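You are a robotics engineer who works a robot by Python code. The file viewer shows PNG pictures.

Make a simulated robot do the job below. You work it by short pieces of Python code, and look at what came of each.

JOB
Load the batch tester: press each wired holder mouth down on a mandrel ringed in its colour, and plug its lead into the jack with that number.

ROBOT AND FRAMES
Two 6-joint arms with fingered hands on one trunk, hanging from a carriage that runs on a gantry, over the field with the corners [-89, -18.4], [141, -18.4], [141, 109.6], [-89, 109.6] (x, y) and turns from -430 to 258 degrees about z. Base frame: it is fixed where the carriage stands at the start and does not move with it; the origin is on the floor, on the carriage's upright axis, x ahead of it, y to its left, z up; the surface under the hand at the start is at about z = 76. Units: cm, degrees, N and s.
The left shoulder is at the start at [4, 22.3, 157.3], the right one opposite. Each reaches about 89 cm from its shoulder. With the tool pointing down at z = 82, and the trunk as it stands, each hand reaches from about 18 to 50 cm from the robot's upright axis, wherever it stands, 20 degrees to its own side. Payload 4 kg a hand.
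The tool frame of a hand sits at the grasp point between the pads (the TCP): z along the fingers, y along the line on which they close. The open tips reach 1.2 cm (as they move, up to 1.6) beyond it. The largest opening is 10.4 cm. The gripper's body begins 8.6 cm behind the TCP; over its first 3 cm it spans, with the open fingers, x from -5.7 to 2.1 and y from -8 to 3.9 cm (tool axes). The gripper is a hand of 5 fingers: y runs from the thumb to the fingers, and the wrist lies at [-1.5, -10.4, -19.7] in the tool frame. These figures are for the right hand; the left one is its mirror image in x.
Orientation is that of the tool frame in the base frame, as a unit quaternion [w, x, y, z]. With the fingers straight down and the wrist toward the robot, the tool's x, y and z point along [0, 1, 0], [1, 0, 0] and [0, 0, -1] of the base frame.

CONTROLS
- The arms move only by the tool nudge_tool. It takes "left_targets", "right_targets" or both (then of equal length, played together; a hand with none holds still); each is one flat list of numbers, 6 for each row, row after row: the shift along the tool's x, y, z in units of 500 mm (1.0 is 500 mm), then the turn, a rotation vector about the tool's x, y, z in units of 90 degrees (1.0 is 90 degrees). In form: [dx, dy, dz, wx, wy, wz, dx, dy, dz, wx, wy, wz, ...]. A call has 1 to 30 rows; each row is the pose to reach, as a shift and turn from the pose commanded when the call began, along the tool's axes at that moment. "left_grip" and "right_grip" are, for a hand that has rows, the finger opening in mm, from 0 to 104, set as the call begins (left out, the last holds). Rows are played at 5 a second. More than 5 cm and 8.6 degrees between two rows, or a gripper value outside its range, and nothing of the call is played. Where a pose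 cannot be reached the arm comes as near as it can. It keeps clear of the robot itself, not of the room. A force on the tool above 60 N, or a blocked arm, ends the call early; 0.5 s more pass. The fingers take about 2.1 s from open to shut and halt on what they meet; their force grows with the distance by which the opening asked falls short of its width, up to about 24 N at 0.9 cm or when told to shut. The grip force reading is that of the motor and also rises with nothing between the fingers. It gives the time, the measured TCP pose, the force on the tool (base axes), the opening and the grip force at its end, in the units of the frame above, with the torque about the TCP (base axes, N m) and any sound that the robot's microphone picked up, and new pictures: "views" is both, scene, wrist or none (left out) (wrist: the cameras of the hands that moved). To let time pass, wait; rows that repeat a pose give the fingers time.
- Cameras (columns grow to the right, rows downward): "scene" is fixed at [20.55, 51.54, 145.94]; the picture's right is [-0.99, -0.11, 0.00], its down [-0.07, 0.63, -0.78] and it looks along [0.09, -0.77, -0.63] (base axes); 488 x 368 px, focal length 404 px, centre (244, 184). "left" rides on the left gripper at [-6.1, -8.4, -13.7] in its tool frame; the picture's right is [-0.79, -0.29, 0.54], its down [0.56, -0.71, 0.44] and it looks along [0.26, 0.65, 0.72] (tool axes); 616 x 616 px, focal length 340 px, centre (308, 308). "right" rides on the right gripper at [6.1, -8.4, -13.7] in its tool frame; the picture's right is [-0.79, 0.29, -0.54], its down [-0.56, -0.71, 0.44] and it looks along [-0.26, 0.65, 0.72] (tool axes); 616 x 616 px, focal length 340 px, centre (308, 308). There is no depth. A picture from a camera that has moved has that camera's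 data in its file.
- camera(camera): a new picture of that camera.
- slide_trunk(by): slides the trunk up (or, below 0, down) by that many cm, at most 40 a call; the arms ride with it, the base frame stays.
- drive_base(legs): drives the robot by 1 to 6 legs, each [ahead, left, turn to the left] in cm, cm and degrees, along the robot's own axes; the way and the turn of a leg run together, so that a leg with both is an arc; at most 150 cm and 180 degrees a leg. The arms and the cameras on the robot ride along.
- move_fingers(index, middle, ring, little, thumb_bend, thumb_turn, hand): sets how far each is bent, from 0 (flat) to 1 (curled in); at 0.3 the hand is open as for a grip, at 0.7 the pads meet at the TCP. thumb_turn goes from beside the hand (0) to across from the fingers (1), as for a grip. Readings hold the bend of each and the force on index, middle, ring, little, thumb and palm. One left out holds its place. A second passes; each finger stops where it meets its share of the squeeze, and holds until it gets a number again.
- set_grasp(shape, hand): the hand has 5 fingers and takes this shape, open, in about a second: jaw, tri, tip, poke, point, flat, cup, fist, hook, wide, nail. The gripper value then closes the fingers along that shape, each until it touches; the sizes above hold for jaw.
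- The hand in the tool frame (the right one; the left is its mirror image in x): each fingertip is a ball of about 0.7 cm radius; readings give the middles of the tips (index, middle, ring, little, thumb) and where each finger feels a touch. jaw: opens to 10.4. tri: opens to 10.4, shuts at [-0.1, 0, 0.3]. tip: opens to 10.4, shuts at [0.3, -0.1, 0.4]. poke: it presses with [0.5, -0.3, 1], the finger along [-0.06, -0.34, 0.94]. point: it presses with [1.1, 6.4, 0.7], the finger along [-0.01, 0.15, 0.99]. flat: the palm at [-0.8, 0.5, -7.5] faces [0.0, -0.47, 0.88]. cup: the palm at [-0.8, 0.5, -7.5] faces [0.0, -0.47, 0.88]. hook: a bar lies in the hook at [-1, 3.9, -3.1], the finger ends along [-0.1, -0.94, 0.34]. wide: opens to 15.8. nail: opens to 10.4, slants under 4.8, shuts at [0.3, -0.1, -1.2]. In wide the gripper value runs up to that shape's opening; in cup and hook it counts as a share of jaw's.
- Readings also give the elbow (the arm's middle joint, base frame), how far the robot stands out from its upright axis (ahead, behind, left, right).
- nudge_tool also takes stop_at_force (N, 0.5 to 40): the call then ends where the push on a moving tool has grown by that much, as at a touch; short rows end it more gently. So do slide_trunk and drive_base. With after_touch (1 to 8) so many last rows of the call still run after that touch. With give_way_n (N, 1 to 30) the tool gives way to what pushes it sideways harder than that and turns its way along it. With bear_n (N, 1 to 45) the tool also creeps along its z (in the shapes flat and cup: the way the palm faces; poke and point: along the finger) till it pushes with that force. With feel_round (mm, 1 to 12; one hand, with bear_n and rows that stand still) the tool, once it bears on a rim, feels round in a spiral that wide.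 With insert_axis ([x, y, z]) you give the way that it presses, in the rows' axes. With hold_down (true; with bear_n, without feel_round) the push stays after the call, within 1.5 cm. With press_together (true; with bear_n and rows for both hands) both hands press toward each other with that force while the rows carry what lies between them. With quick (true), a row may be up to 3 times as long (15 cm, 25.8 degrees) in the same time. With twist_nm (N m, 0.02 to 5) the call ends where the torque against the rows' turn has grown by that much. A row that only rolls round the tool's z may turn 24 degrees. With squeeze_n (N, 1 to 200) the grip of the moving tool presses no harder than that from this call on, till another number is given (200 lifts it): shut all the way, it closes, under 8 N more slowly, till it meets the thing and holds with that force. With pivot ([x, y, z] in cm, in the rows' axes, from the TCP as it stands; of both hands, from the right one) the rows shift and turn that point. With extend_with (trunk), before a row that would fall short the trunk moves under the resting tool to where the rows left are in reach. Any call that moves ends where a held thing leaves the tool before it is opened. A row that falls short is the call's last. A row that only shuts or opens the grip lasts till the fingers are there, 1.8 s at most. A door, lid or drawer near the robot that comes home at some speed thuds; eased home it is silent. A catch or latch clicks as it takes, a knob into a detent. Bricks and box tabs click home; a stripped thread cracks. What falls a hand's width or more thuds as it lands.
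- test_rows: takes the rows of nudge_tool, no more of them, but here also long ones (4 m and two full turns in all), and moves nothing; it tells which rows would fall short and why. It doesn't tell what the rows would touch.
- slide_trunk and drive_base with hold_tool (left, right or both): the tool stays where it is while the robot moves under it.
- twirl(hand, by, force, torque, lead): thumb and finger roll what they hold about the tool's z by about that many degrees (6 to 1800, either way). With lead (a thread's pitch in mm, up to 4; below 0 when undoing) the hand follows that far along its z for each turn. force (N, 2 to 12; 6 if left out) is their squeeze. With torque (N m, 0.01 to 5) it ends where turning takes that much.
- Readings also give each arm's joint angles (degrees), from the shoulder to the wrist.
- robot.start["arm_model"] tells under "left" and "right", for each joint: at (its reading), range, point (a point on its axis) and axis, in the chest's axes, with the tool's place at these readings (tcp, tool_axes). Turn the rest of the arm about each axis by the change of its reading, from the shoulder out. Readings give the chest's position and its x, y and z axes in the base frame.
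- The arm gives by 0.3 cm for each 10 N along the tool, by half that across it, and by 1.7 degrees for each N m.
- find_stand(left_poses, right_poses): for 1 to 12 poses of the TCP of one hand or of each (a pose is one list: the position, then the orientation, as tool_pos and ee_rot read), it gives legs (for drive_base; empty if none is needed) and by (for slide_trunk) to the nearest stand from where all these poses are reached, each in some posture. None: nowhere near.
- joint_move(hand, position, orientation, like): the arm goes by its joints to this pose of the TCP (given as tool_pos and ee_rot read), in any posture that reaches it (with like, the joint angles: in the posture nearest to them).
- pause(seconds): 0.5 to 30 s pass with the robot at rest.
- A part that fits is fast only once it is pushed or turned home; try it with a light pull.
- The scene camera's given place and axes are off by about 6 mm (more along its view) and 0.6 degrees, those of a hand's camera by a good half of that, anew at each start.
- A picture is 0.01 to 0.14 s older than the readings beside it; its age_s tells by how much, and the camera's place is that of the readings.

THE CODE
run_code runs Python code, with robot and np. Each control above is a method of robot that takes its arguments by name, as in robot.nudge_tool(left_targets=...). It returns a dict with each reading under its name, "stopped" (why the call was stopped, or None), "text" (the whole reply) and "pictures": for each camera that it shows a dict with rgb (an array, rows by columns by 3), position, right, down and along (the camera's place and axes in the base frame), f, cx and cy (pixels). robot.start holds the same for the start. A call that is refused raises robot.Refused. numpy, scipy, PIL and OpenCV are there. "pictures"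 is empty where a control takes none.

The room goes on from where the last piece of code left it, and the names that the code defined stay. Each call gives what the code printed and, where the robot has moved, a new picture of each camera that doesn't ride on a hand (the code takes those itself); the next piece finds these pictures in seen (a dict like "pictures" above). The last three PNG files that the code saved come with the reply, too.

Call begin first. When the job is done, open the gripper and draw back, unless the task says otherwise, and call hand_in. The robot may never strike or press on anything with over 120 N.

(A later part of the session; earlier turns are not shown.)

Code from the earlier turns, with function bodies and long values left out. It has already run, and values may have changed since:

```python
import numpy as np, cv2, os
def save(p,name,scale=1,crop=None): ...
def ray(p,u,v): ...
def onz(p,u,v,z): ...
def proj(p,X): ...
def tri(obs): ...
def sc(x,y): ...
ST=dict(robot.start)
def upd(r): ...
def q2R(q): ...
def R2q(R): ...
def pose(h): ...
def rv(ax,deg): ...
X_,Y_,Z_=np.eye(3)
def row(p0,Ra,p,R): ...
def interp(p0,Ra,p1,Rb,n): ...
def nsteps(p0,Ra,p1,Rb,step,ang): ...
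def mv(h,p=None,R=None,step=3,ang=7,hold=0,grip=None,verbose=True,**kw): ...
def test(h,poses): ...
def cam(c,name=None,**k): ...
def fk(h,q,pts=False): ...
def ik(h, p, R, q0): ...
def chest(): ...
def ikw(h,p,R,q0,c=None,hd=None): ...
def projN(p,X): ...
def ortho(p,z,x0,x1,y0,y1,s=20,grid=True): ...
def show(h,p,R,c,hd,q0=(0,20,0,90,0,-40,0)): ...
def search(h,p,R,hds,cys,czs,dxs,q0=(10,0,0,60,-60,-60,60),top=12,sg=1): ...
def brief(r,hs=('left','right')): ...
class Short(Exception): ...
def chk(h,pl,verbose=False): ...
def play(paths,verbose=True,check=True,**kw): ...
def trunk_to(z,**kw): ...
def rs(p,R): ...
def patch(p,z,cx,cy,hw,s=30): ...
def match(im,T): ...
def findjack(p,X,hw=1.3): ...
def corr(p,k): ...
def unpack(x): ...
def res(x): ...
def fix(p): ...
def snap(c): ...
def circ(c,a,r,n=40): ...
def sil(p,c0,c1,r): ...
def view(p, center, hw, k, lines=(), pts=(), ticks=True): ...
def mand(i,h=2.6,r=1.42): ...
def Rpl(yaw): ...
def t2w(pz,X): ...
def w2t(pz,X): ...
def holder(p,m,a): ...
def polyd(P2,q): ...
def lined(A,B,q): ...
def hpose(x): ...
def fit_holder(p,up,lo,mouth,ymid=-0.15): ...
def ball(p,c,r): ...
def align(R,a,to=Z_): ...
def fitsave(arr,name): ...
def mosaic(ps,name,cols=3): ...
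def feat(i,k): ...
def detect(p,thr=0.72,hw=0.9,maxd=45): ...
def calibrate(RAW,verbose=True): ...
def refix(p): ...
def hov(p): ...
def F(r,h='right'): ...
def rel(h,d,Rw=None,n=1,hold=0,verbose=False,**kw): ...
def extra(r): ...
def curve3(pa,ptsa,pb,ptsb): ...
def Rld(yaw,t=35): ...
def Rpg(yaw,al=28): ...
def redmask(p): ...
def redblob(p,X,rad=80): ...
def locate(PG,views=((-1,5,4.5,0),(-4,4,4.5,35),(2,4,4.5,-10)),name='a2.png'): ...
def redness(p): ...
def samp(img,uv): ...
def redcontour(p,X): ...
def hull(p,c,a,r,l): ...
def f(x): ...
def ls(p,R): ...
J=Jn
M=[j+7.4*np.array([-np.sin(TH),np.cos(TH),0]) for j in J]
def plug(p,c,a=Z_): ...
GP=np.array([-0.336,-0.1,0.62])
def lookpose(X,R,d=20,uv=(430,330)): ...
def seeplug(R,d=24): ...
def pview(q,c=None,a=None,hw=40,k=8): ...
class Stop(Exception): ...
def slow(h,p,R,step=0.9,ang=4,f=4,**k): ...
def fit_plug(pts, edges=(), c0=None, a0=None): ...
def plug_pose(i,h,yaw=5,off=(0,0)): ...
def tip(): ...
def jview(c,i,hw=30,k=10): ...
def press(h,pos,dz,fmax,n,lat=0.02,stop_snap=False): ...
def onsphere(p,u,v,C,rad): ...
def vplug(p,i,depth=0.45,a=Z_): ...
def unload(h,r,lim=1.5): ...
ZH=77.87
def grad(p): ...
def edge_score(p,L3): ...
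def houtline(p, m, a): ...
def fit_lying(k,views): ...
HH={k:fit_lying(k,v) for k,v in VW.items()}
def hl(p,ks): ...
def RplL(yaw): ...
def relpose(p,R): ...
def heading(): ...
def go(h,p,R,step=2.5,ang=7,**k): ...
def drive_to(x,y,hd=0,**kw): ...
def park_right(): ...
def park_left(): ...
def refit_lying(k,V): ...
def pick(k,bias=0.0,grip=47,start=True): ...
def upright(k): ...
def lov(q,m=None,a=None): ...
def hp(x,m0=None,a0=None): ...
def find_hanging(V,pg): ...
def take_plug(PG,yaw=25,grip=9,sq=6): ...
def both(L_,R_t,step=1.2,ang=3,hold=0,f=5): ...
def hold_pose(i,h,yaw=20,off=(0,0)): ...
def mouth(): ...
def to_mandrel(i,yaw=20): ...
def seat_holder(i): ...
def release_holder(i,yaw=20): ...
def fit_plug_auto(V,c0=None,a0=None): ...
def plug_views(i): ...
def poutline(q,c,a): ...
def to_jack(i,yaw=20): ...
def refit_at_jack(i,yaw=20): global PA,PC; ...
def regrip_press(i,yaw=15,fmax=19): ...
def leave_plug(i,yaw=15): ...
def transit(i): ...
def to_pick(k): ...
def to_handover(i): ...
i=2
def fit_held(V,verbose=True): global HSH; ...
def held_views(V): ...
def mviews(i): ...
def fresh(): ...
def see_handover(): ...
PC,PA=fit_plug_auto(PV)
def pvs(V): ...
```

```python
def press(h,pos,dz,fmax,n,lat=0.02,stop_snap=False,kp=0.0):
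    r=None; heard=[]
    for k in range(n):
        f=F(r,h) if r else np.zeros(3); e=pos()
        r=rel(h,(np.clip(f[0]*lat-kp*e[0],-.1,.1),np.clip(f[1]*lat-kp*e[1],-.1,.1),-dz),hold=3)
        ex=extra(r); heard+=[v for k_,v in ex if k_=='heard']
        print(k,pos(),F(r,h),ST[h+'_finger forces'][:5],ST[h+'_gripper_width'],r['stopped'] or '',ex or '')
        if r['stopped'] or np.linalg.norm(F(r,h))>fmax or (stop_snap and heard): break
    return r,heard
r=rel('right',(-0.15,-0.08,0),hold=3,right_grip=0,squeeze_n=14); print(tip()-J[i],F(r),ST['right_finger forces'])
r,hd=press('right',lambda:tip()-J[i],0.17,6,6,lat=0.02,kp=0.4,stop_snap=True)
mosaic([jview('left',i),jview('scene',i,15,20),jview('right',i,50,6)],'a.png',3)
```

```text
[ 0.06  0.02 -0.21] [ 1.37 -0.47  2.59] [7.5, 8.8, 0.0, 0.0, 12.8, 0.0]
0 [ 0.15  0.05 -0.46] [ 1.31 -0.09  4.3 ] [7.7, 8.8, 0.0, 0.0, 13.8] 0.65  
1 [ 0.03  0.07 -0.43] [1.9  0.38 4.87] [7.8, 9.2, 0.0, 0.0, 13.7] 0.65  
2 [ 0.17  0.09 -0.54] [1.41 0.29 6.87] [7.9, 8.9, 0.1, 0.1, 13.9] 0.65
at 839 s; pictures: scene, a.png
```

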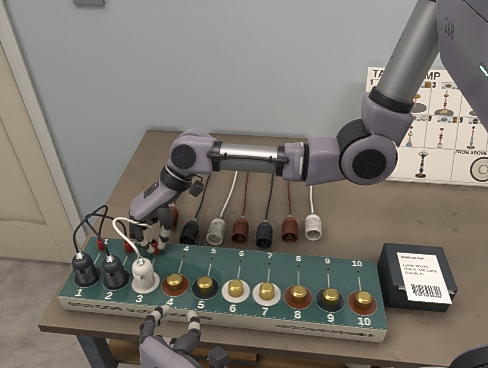

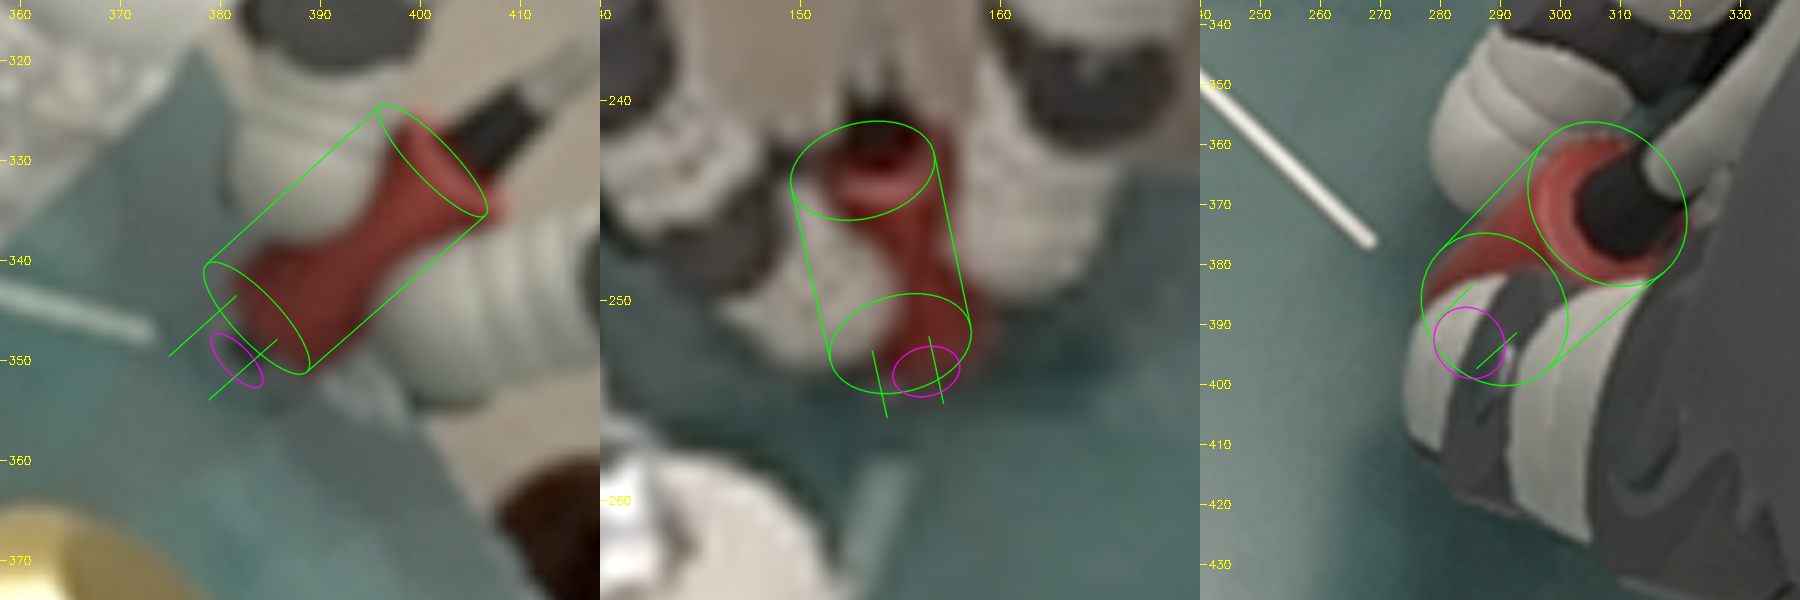

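```python
r,hd=press('right',lambda:tip()-J[i],0.18,16,8,lat=0.04,stop_snap=True)
mosaic([jview('left',i),jview('scene',i,15,20),jview('right',i,50,6)],'a.png',3)
```

```text
0 [ 0.23  0.11 -0.7 ] [-0.24  0.47 10.11] [8.2, 8.5, 0.0, 0.0, 15.1] 0.65  
1 [ 0.15  0.11 -0.7 ] [-1.28  0.21 12.49] [8.5, 8.4, 0.0, 0.0, 16.5] 0.65  
2 [ 0.29  0.07 -1.03] [0.54 0.88 9.11] [8.9, 9.5, 0.1, 0.0, 15.1] 0.65  [('heard', 'snap')]
at 842 s; pictures: scene, a.png
```

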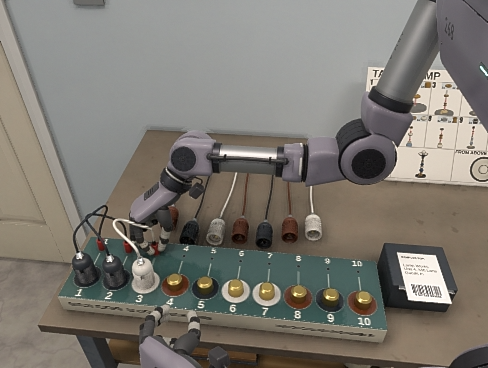

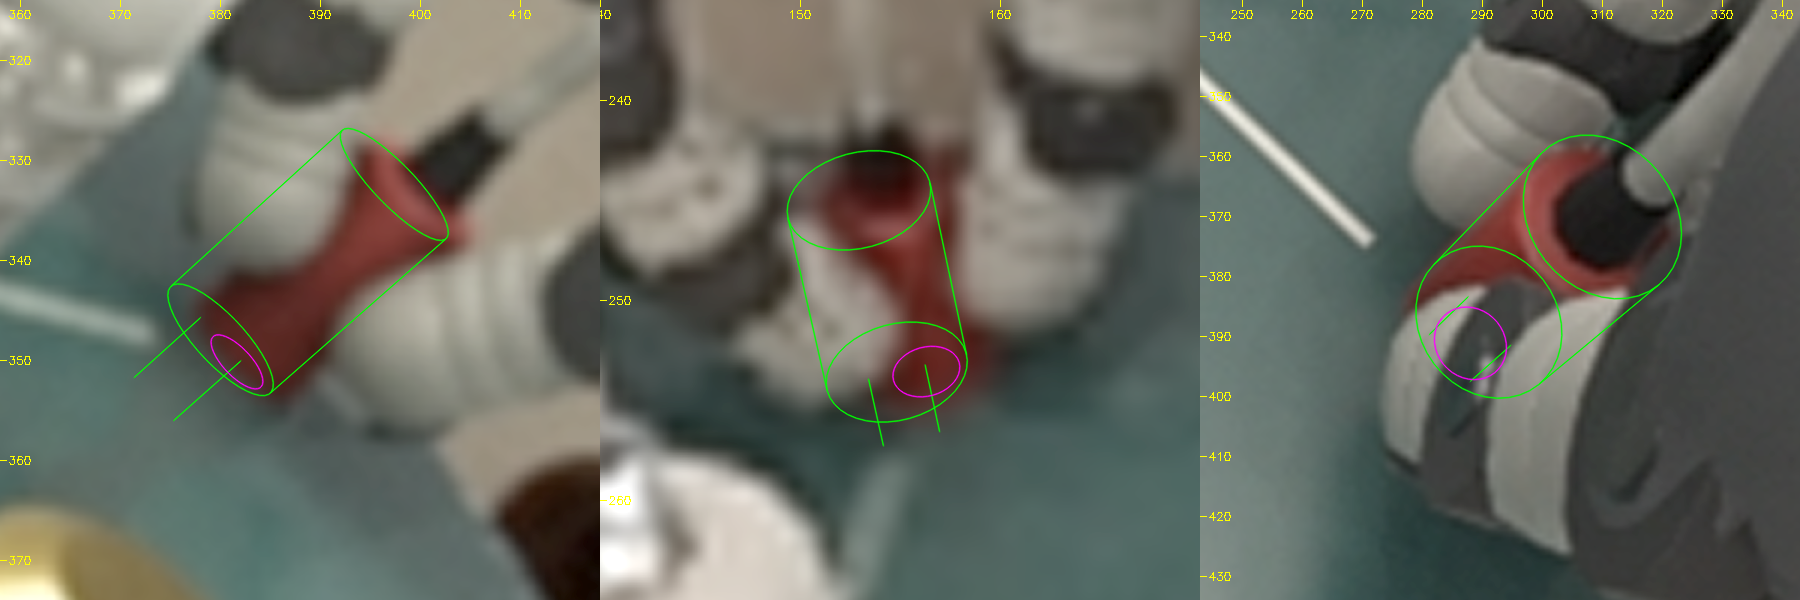

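```python
r,_=press('right',lambda:tip()-J[i],0.15,12,3,lat=0.04)
r=unload('right',r)
ims=leave_plug(i); mosaic(ims,'a.png',2)
```

```text
0 [ 0.17  0.06 -1.15] [-0.73  1.15 11.99] [9.1, 9.2, 0.0, 0.1, 16.1] 0.66  
unloaded [1.13 0.11 0.  ]
at 854 s; pictures: scene, a.png
```

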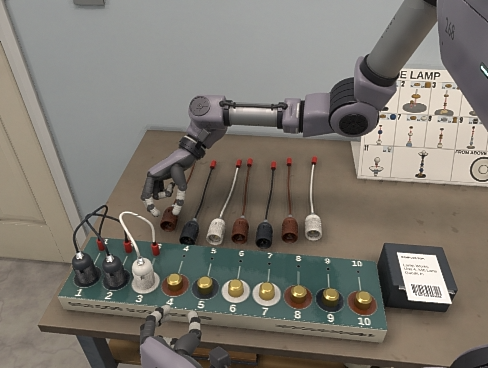

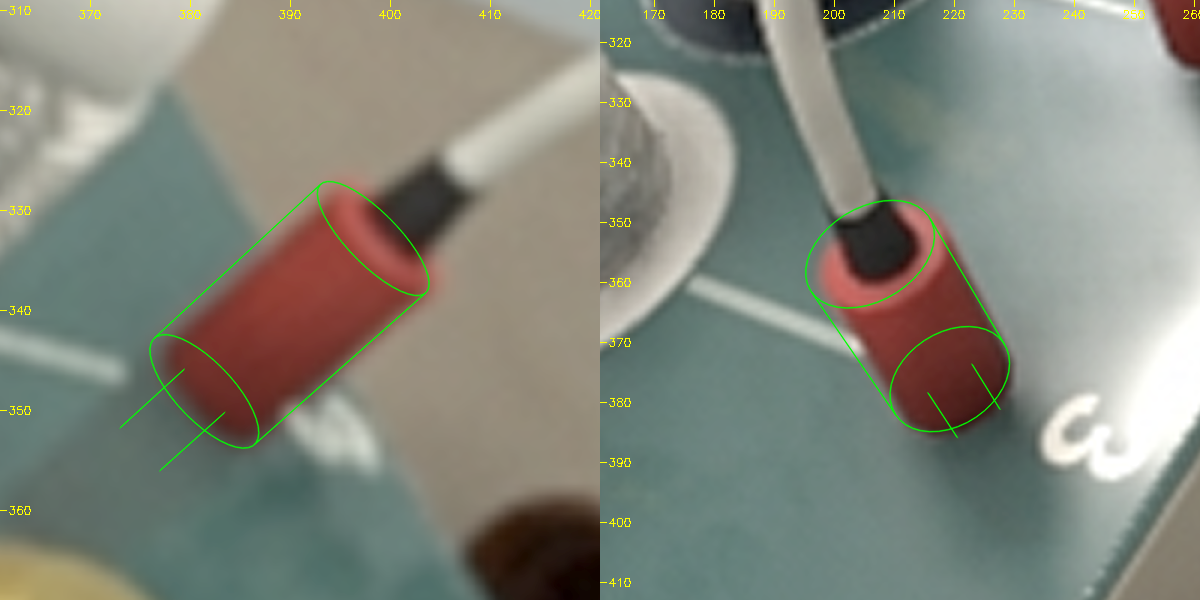

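```python
transit(2); i=3; k=3
V=to_pick(k); refit_lying(k,V); refit_lying(4,V)
mosaic([view(q,(HH[k][0]-2,HH[k][1]-3,ZH),120,3,hl(q,[3,4])) for q in V],'a.png',2)
```

```text
holder 3 [ 47.22 -13.39  -1.23] -> [ 46.81 -13.67   1.84]
holder 4 [41.19 -9.19 -2.67] -> [41.18 -9.28 -2.86]
at 875 s; pictures: scene, a.png
```

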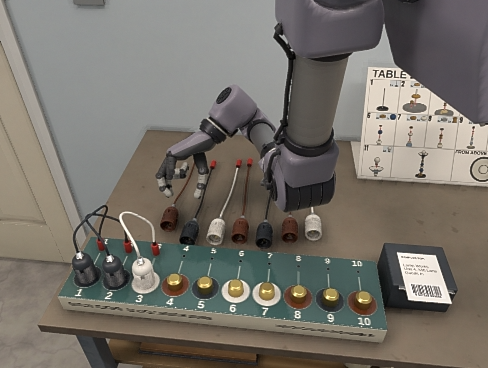

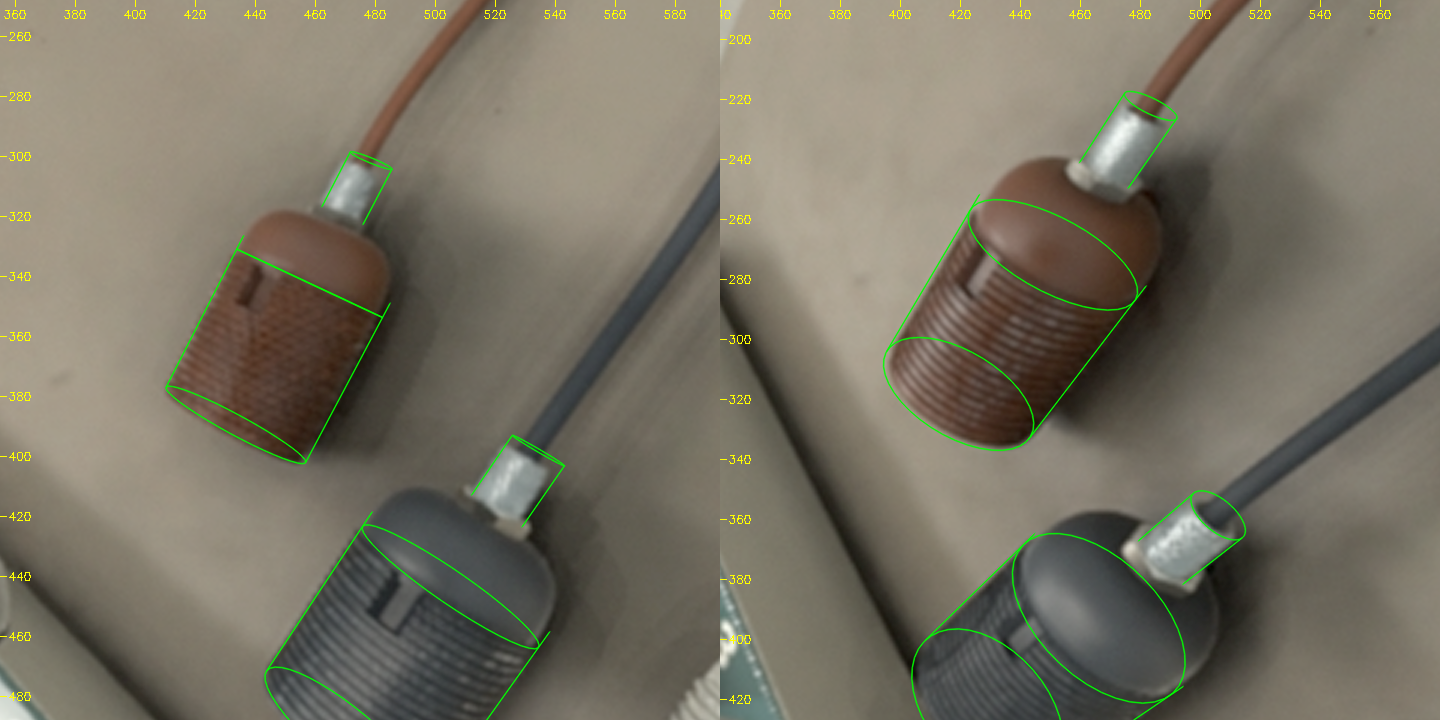

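```python
tgt,R=pick(k,bias=0.1,grip=49)
assert ST['left_finger forces'][4]>12 and 2.6<ST['left_gripper_width']<3.4
upright(k)
m=to_handover(i); print(m)
V,pg=see_handover(); HM,HA=fit_held(V); PG=find_hanging(V,pg)
ims=held_views(V)+[view(q,PG,80,3.6,plug(q,PG)) for q in V[:2]]
mosaic(ims,'a.png',3)
```

```text
down [-0.07 -0.03 -0.09] [ 0.65 -0.17  0.11] False None
t=881.7 stop=None
  left: p=[47.04, -17.19, 77.88] F=[-0.02, 0.08, 0.08] T=[0.04, -0.02, 0.0] w=3.05 gf=16.7 ff=[6.6, 9.4, 0.0, 0.1, 15.2, 0.0] j=[22, 1, 0, 35, -46, -83, 75]
  !! left_touch: [[-0.71, 1.69, 0.2], [0.96, 1.73, 0.56], None, None, [0.05, -1.9, 0.2]]
[[-0.69, 2.13, 0.41], [1.04, 2.1, 0.39], [2.67, -0.73, -6.26], [4.17, -0.87, -6.7], [0.0, -2.31, 0.28]]
t=888.1 stop=None
  left: p=[46.83, -22.68, 100.84] F=[0.09, -0.2, -0.84] T=[0.02, -0.01, 0.02] w=2.99 gf=16.9 ff=[6.1, 10.6, 0.0, 0.0, 15.9, 0.0] j=[-24, 20, 0, 116, -24, -43, 116]
  !! left_touch: [[-0.58, 1.71, 0.2], [0.91, 1.71, 0.42], None, None, [0.22, -1.96, 0.2]]
[34.25 -0.59 99.81]
held: y,n,axial,tilt y,tilt n,shift [ 0.05  0.07 -0.11  1.95  2.67  0.01  0.11 -0.1 ] -17.36
held: y,n,axial,tilt y,tilt n,shift [ 0.05  0.08 -0.1   1.66  2.68 -0.01  0.08 -0.09] -17.33
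held: y,n,axial,tilt y,tilt n,shift [ 0.05  0.08 -0.1   1.52  2.7  -0.02  0.05 -0.07] -17.32
held: y,n,axial,tilt y,tilt n,shift [-0.01  0.15 -0.07  2.18  2.02  0.06  0.01 -0.13] -17.27
plug [33.78 -6.86 88.66] [array([0.3, 0.2]), array([-0.1, -0.3])] [np.int32(288), np.int32(279)]
at 912 s; pictures: scene, a.png
```

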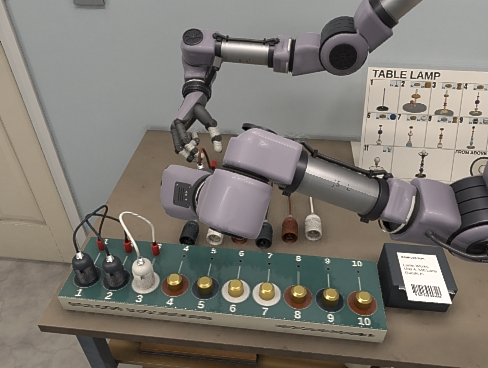

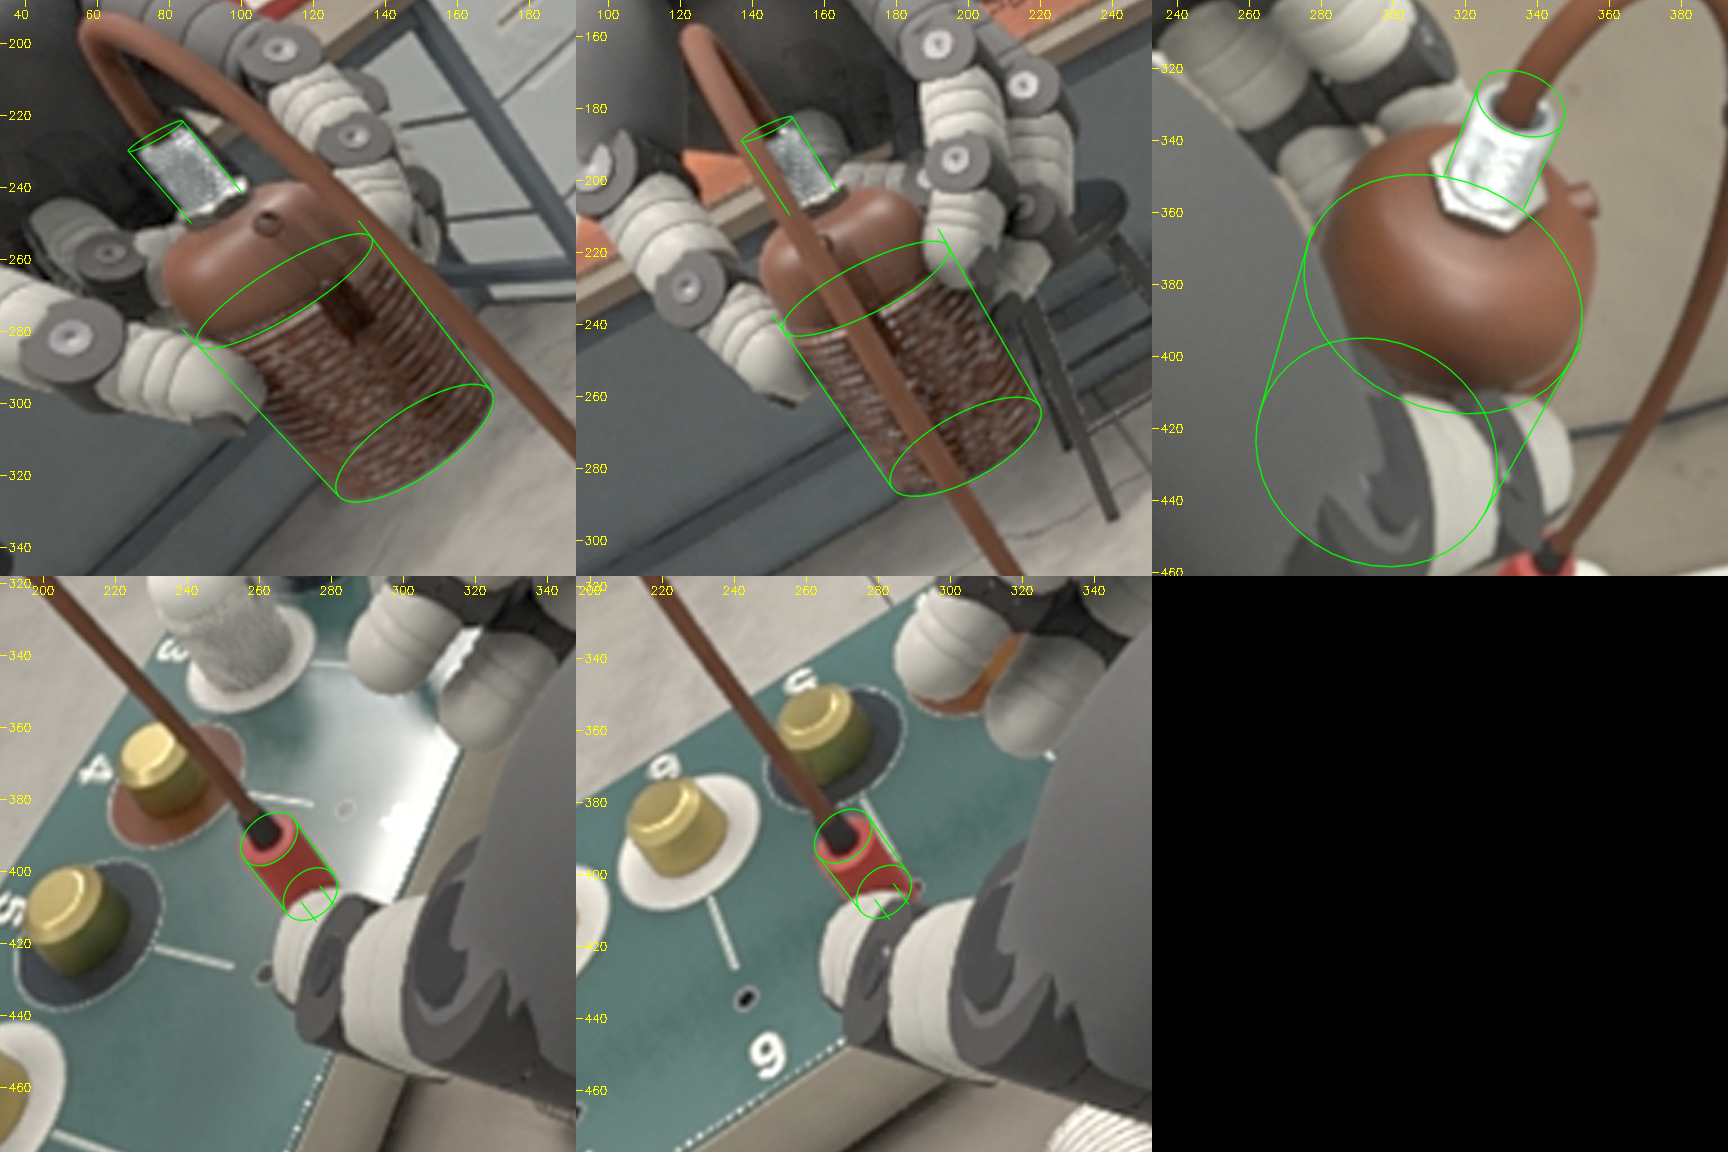

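```python
PG=PG-[0,0,0.12]
ims=take_plug(PG); r=rel('right',(0,0,0),hold=3,right_grip=5,squeeze_n=5,verbose=True); mosaic(ims,'a.png',3)
```

```text
pre-grip offset px [6.45 3.53]
t=919.8 stop=stopped in row 3 (right hand): the held thing left the tool; the commanded pose is now the measured one
  right: p=[33.76, -6.85, 89.2] F=[0.04, 0.05, -0.07] T=[-0.01, -0.03, -0.01] w=1.07 gf=0.1 ff=[0.0, 0.0, 0.1, 0.0, 0.1, 0.0] j=[12, -10, 0, 80, 35, -69, -19]
  !! stopped in row 3 (right hand): the held thing left the tool; the commanded pose is now the measured one
[[0.73, 1.19, 0.39], [-0.97, 1.16, 0.38], [-2.66, -0.75, -5.44], [-4.27, -1.01, -6.22], [0.02, -1.23, 0.25]]
t=922.7 stop=stopped in row 4 (right hand): the held thing left the tool; the commanded pose is now the measured one
  right: p=[33.73, -6.98, 89.11] F=[-0.11, 0.07, -0.17] T=[0.02, -0.03, 0.04] w=0.8 gf=5.2 ff=[0.0, 0.0, 0.0, 0.1, 0.1, 0.0] j=[12, -10, 0, 80, 34, -69, -19]
  !! stopped in row 4 (right hand): the held thing left the tool; the commanded pose is now the measured one
at 923 s; pictures: scene, a.png
```

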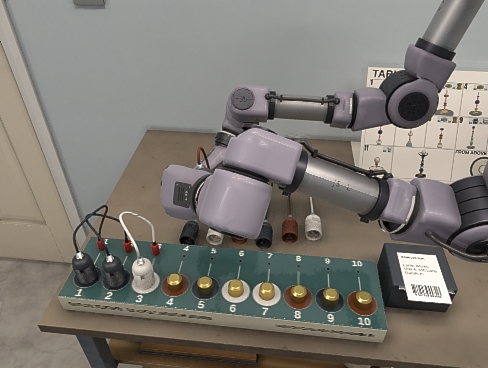

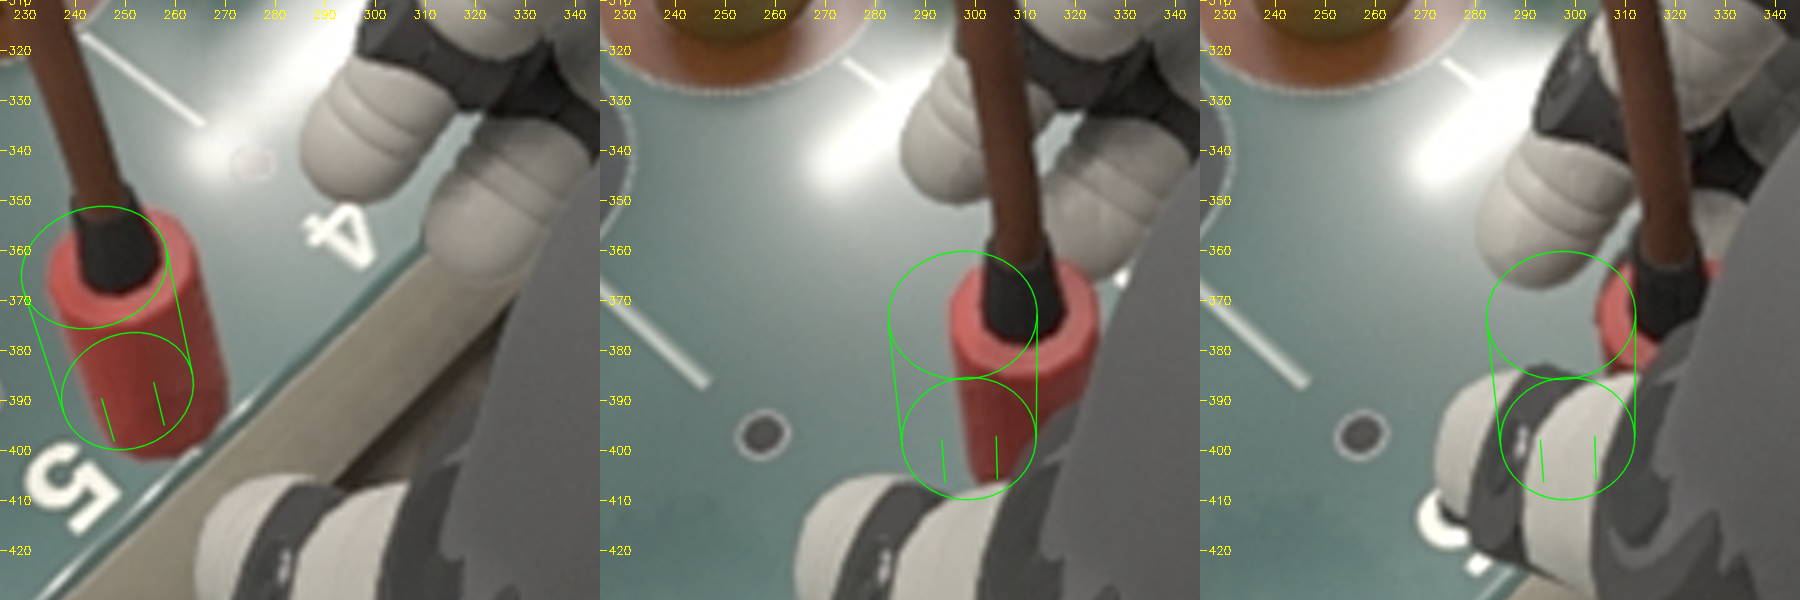

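```python
r=rel('right',(0,0,0),hold=4,right_grip=32)
def close_views(PG,yaws=(50,5,25),d=3.2):
    W=[]
    for yw in yaws:
        R=Rld(yw,35); tgt=PG-R@GP; back=rv(Z_,yw)@-Y_
        go('right',tgt+d*back,R,step=1.2,ang=6,hold=3); W.append(snap('right'))
    return W
R=Rld(25,35); slow('right',PG-R@GP+3.5*(rv(Z_,25)@-Y_),R,step=0.5,verbose=False)
W=close_views(PG)
bl=[(q,redblob(q,PG,60)) for q in W]; X,e=tri([(q,*b[0]) for q,b in bl]); print(X,e,X-PG)
mosaic([view(q,X,50,6,plug(q,X)) for q in W],'a.png',3)
```

```text
[34.14 -8.15 89.  ] [array([-0.7,  1.2]), array([-1.8, -1.3]), array([1.5, 0.4])] [ 0.35 -1.3   0.46]
at 932 s; pictures: scene, a.png
```

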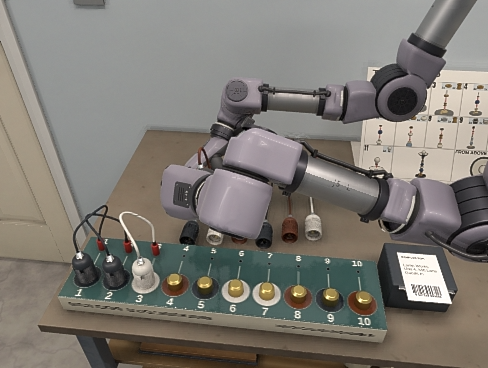

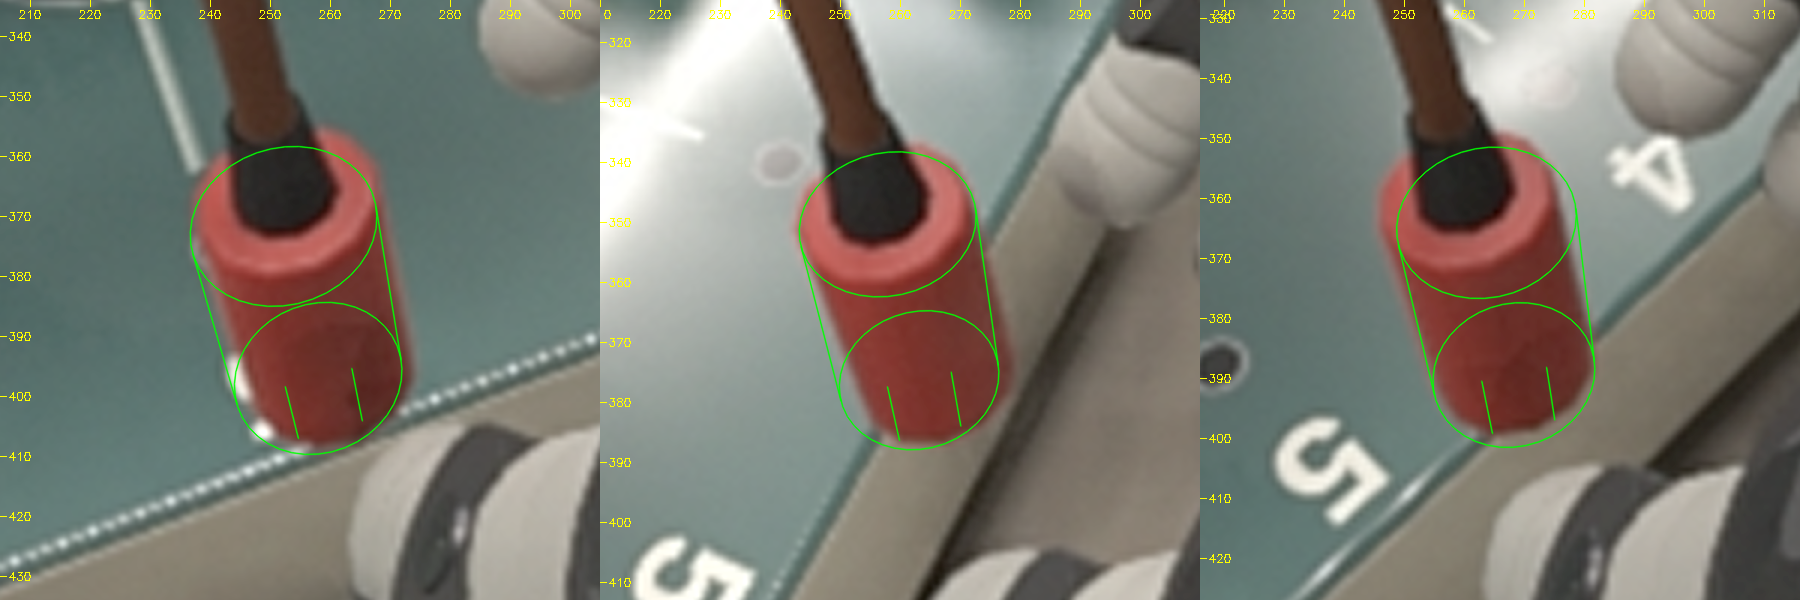

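```python
def on_z(q,uv,z):
    o,d=ray(q,*uv); return o+d*(z-o[2])/d[2]
for n in range(8):
    q=snap('right'); b=redblob(q,X,60); print(n,b[0],b[1],on_z(q,b[0],X[2]))
    upd(robot.pause(seconds=0.55))
```

```text
0 [263.36 375.05] 832 [34.13 -7.95 89.  ]
1 [265.  377.6] 987 [34.07 -8.11 89.  ]
2 [265.15 377.5 ] 986 [34.07 -8.11 89.  ]
3 [264.97 377.28] 961 [34.08 -8.09 89.  ]
4 [265.02 377.47] 984 [34.07 -8.1  89.  ]
5 [265.04 377.49] 984 [34.07 -8.1  89.  ]
6 [265.06 377.54] 983 [34.07 -8.11 89.  ]
7 [265.06 377.59] 983 [34.07 -8.11 89.  ]
at 937 s; pictures: scene
```

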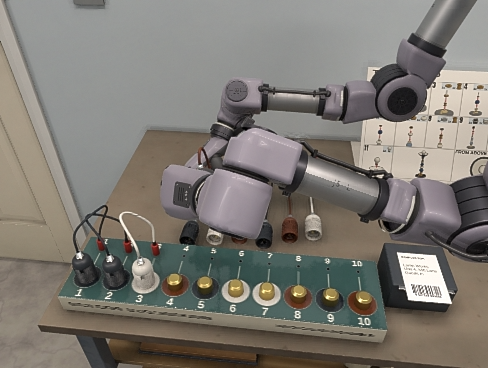

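```python
def locate_plug(PG):
    W=[]
    for yw in (50,5,25):
        R=Rld(yw,35); tgt=PG-R@GP; back=rv(Z_,yw)@-Y_
        if not W: go('right',tgt+5.5*back+[0,0,3],R,step=2)
        go('right',tgt+3.8*back,R,step=1.2,ang=6,hold=2); fresh(); W.append(snap('right'))
    bl=[(q,redblob(q,PG,60)) for q in W]; X,e=tri([(q,*b[0]) for q,b in bl]); print('plug',X,e,X-PG,[int(b[1]) for q,b in bl])
    return on_z(W[-1],bl[-1][1][0],X[2]),W
def take_plug(PG,yaw=25,grip=9,sq=6):
    R=Rld(yaw,35); back=rv(Z_,yaw)@np.array([0,-1,0.]); P=[]
    go('right',PG-R@GP+2.5*back,R,step=1,hold=2); fresh()
    p0=snap('right'); b=redblob(p0,PG,60); X=on_z(p0,b[0],PG[2]); print('pre-grip correction',X-PG,int(b[1]))
    if np.linalg.norm(X-PG)>0.7: raise Stop('plug moved')
    PG=X; tgt=PG-R@GP
    slow('right',tgt,R,step=0.5,hold=3,f=3,verbose=False); fresh()
    p1=snap('right'); b=redblob(p1,PG,60); print('at grip: blob',b[0],int(b[1]))
    ims=[view(q,(285,370),60,5,plug(q,PG)) for q in (p0,p1)]
    if abs(b[0][0]-299.5)>5 or abs(b[0][1]-383)>7:
        mosaic(ims,'a.png',2); raise Stop('off centre')
    r=rel('right',(0,0,0),hold=4,right_grip=grip,squeeze_n=sq,verbose=True)
    if r['stopped'] or ST['right_finger forces'][4]<1: 
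        mosaic(ims+[view(snap('right'),(285,370),60,5)],'a.png',3); raise Stop('no hold')
    r=rel('right',(0,0,0),hold=3,right_grip=5,squeeze_n=5,verbose=True)
    p2=snap('right'); return ims+[view(p2,(285,370),60,5,plug(p2,PG))]
PG=np.array([34.07,-8.1,89.0])
ims=take_plug(PG); mosaic(ims,'a.png',3)
```

```text
pre-grip correction [-0.01  0.22  0.  ] 959
at grip: blob [298.   386.21] 724
t=942.8 stop=None
  right: p=[34.23, -7.97, 89.71] F=[-0.12, -0.12, 0.16] T=[-0.01, 0.01, -0.02] w=0.97 gf=3.6 ff=[1.8, 2.1, 0.1, 0.0, 3.6, 0.0] j=[13, -9, 0, 80, 36, -70, -18]
  !! right_touch: [[0.37, 0.62, 0.09], [-0.82, 0.65, 0.47], None, None, [-0.07, -0.76, 0.11]]
t=944.1 stop=None
  right: p=[34.23, -7.98, 89.71] F=[0.24, 0.09, -0.25] T=[0.0, -0.02, -0.03] w=0.88 gf=4.9 ff=[2.1, 2.7, 0.1, 0.0, 4.6, 0.0] j=[13, -9, 0, 80, 36, -70, -18]
  !! right_touch: [[0.45, 0.54, 0.18], [-0.8, 0.72, 0.44], None, None, [-0.04, -0.71, 0.22]]
at 944 s; pictures: scene, a.png
```

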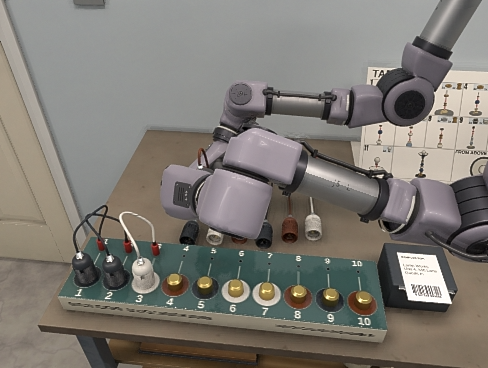

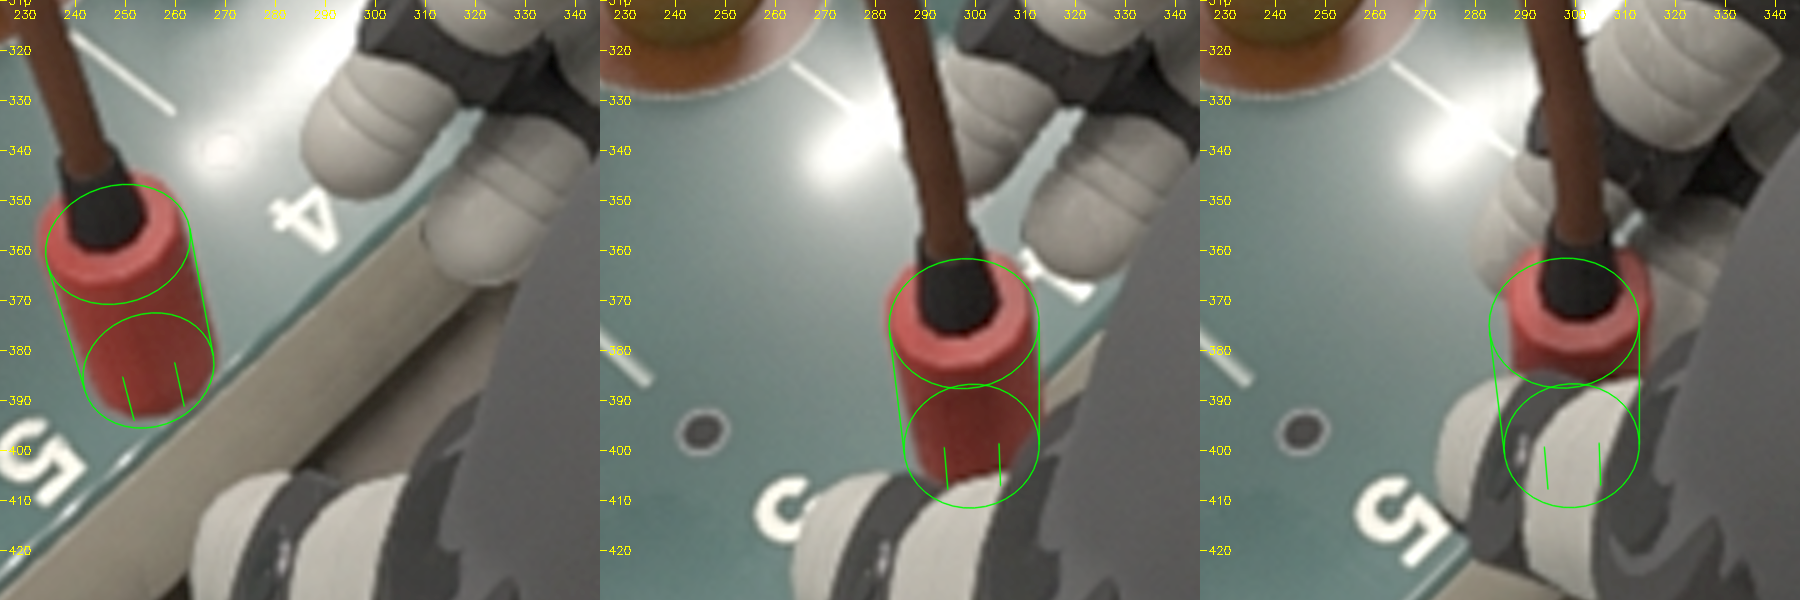

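```python
def over_mandrel(i):
    global HM,HA
    to_mandrel(i); fresh()
    w=snap('right'); w['lt']=pose('left'); q=snap('left'); q['lt']=q['tool']
    HM,HA=fit_held([w,q]); print('mouth',mouth()-M[i], 'axis',pose('left')[1]@HA,'plug grip',ST['right_finger forces'])
    return held_views([w,q])+[view(w,M[i]+[0,0,2],48,6,[(l,(255,0,255)) for l in mand(i,2.2)])]
mosaic(over_mandrel(i),'a.png',3)
```

```text
t=956.8 stop=None
  left: p=[40.13, 5.28, 86.97] F=[-0.14, 0.39, -0.24] T=[-0.01, 0.01, 0.01] w=2.74 gf=24.3 ff=[9.1, 14.2, 0.0, 0.1, 22.5, 0.1] j=[4, -10, 0, 86, 24, -38, 20]
  !! left_touch: [[-0.62, 1.66, 0.22], [0.88, 1.68, 0.39], None, None, [-0.02, -1.97, 0.18]]
[0.02 0.05 2.4 ]
held: y,n,axial,tilt y,tilt n,shift [-0.08 -0.03 -0.38  3.17  5.81  0.03  0.11  0.11] -11.75
held: y,n,axial,tilt y,tilt n,shift [-0.08 -0.03 -0.38  3.17  5.81  0.03  0.11  0.11] -11.74
held: y,n,axial,tilt y,tilt n,shift [-0.07 -0.01 -0.36  3.21  5.75  0.    0.05  0.13] -11.65
held: y,n,axial,tilt y,tilt n,shift [ 0.01  0.07 -0.34  1.96  4.6  -0.03 -0.03  0.06] -11.47
mouth [-0.07 -0.27  2.13] axis [0.   0.06 1.  ] plug grip [2.0, 3.2, 0.0, 0.0, 5.2, 0.1]
at 957 s; pictures: scene, a.png
```

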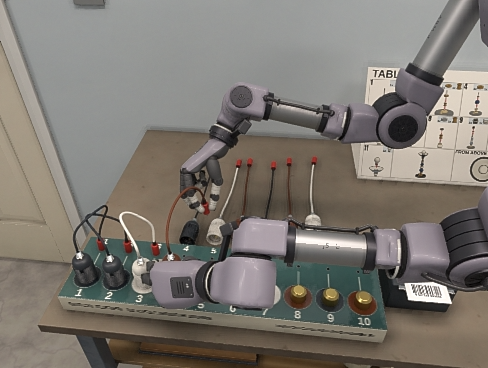

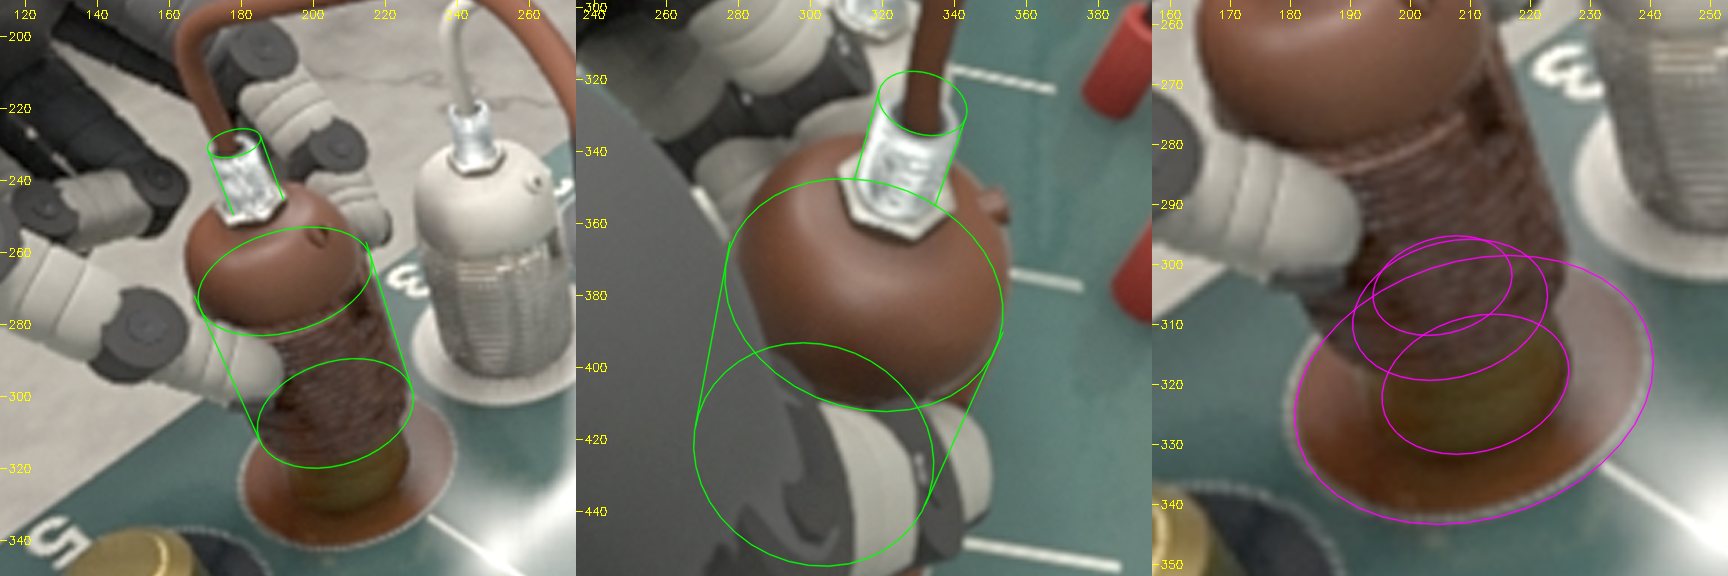

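```python
def seat_holder(i):
    slow('left',*hold_pose(i,2.3,20),step=0.5,hold=3,verbose=False); print(mouth()-M[i])
    r,hd=press('left',lambda:mouth()-M[i],0.3,2.0,7,lat=0.04,kp=0.3)
    if (mouth()-M[i])[2]>1.7: raise Stop('holder touches high')
    r,hd2=press('left',lambda:mouth()-M[i],0.22,17,12,lat=0.04,stop_snap=True)
    if not hd+hd2: raise Stop('no snap')
    r,_=press('left',lambda:mouth()-M[i],0.2,13,5,lat=0.04)
    return unload('left',r)
r=seat_holder(i)
release_holder(i)
w=snap('right'); im0=view(w,M[i]+[0,0,3],60,5,holder(w,M[i],Z_))
PV=plug_views(i); PC,PA=fit_plug_auto(PV)
print(ST['right_finger forces'],ST['right_gripper_width'])
mosaic([im0]+pvs(PV),'a.png',2)
```

```text
[-0.11 -0.07  2.31]
0 [ 0.07 -0.11  1.99] [ 0.13  0.03 -0.25] [9.1, 13.6, 0.0, 0.0, 21.9] 2.72  
1 [-0.12 -0.16  1.7 ] [ 0.11  0.12 -0.26] [9.1, 13.7, 0.0, 0.0, 21.9] 2.76  
2 [-0.09  0.05  1.26] [-0.15  0.27 -0.11] [9.1, 13.7, 0.0, 0.0, 21.8] 2.76  
3 [-0.06  0.06  1.04] [-1.2  -0.4   2.26] [9.2, 12.9, 0.0, 0.0, 22.5] 2.77  
0 [0.03 0.01 0.83] [-1.15 -0.73  1.49] [9.0, 13.6, 0.0, 0.0, 23.3] 2.77  
1 [-0.14  0.03  0.59] [-0.99 -0.71  1.88] [9.0, 13.7, 0.0, 0.1, 23.1] 2.77  
2 [-0.07 -0.05  0.46] [-1.35 -0.85  4.24] [9.4, 13.7, 0.1, 0.0, 23.6] 2.76  
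3 [-0.07 -0.24  0.34] [-0.93 -0.64  5.64] [9.2, 14.1, 0.0, 0.0, 23.8] 2.76  
4 [-0.08 -0.17  0.36] [-1.5   0.    7.66] [9.3, 14.1, 0.0, 0.0, 23.4] 2.73  
5 [-0.03 -0.19  0.1 ] [-0.44 -0.13  7.36] [9.2, 14.1, 0.0, 0.0, 22.8] 2.74  
6 [ 0.11 -0.25 -0.17] [-0.32 -0.56  7.94] [9.5, 14.7, 0.0, 0.0, 23.1] 2.74  [('heard', 'snap')]
0 [ 0.15 -0.28 -0.22] [-1.62 -1.11 12.42] [9.4, 14.2, 0.0, 0.0, 23.8] 2.74  
1 [-0.02 -0.07 -0.21] [-1.37 -1.25 14.64] [9.6, 14.1, 0.0, 0.1, 23.7] 2.74  
unloaded [ 0.81  0.66 -2.16]
t=1008.5 stop=None
  right: p=[31.05, -4.15, 95.78] F=[0.25, 0.3, -0.21] T=[-0.03, 0.04, -0.02] w=0.86 gf=4.9 ff=[1.6, 3.2, 0.0, 0.0, 4.5, 0.1] j=[20, -3, 0, 83, 48, -104, -35]
  !! right_touch: [[0.24, 0.64, 0.22], [-0.74, 0.71, 0.41], None, None, [-0.23, -0.7, 0.32]]
plug c [-0.3  -0.04  0.36] a [ 0.52  0.11 -0.85] alpha 58.5 ytilt 6.6 tip [-1.47 -0.3   2.27] shifts [ 0.05 -0.07 -0.08  0.02] -6.82
[1.6, 3.2, 0.0, 0.0, 4.5, 0.1] 0.86
at 1009 s; pictures: scene, a.png
```

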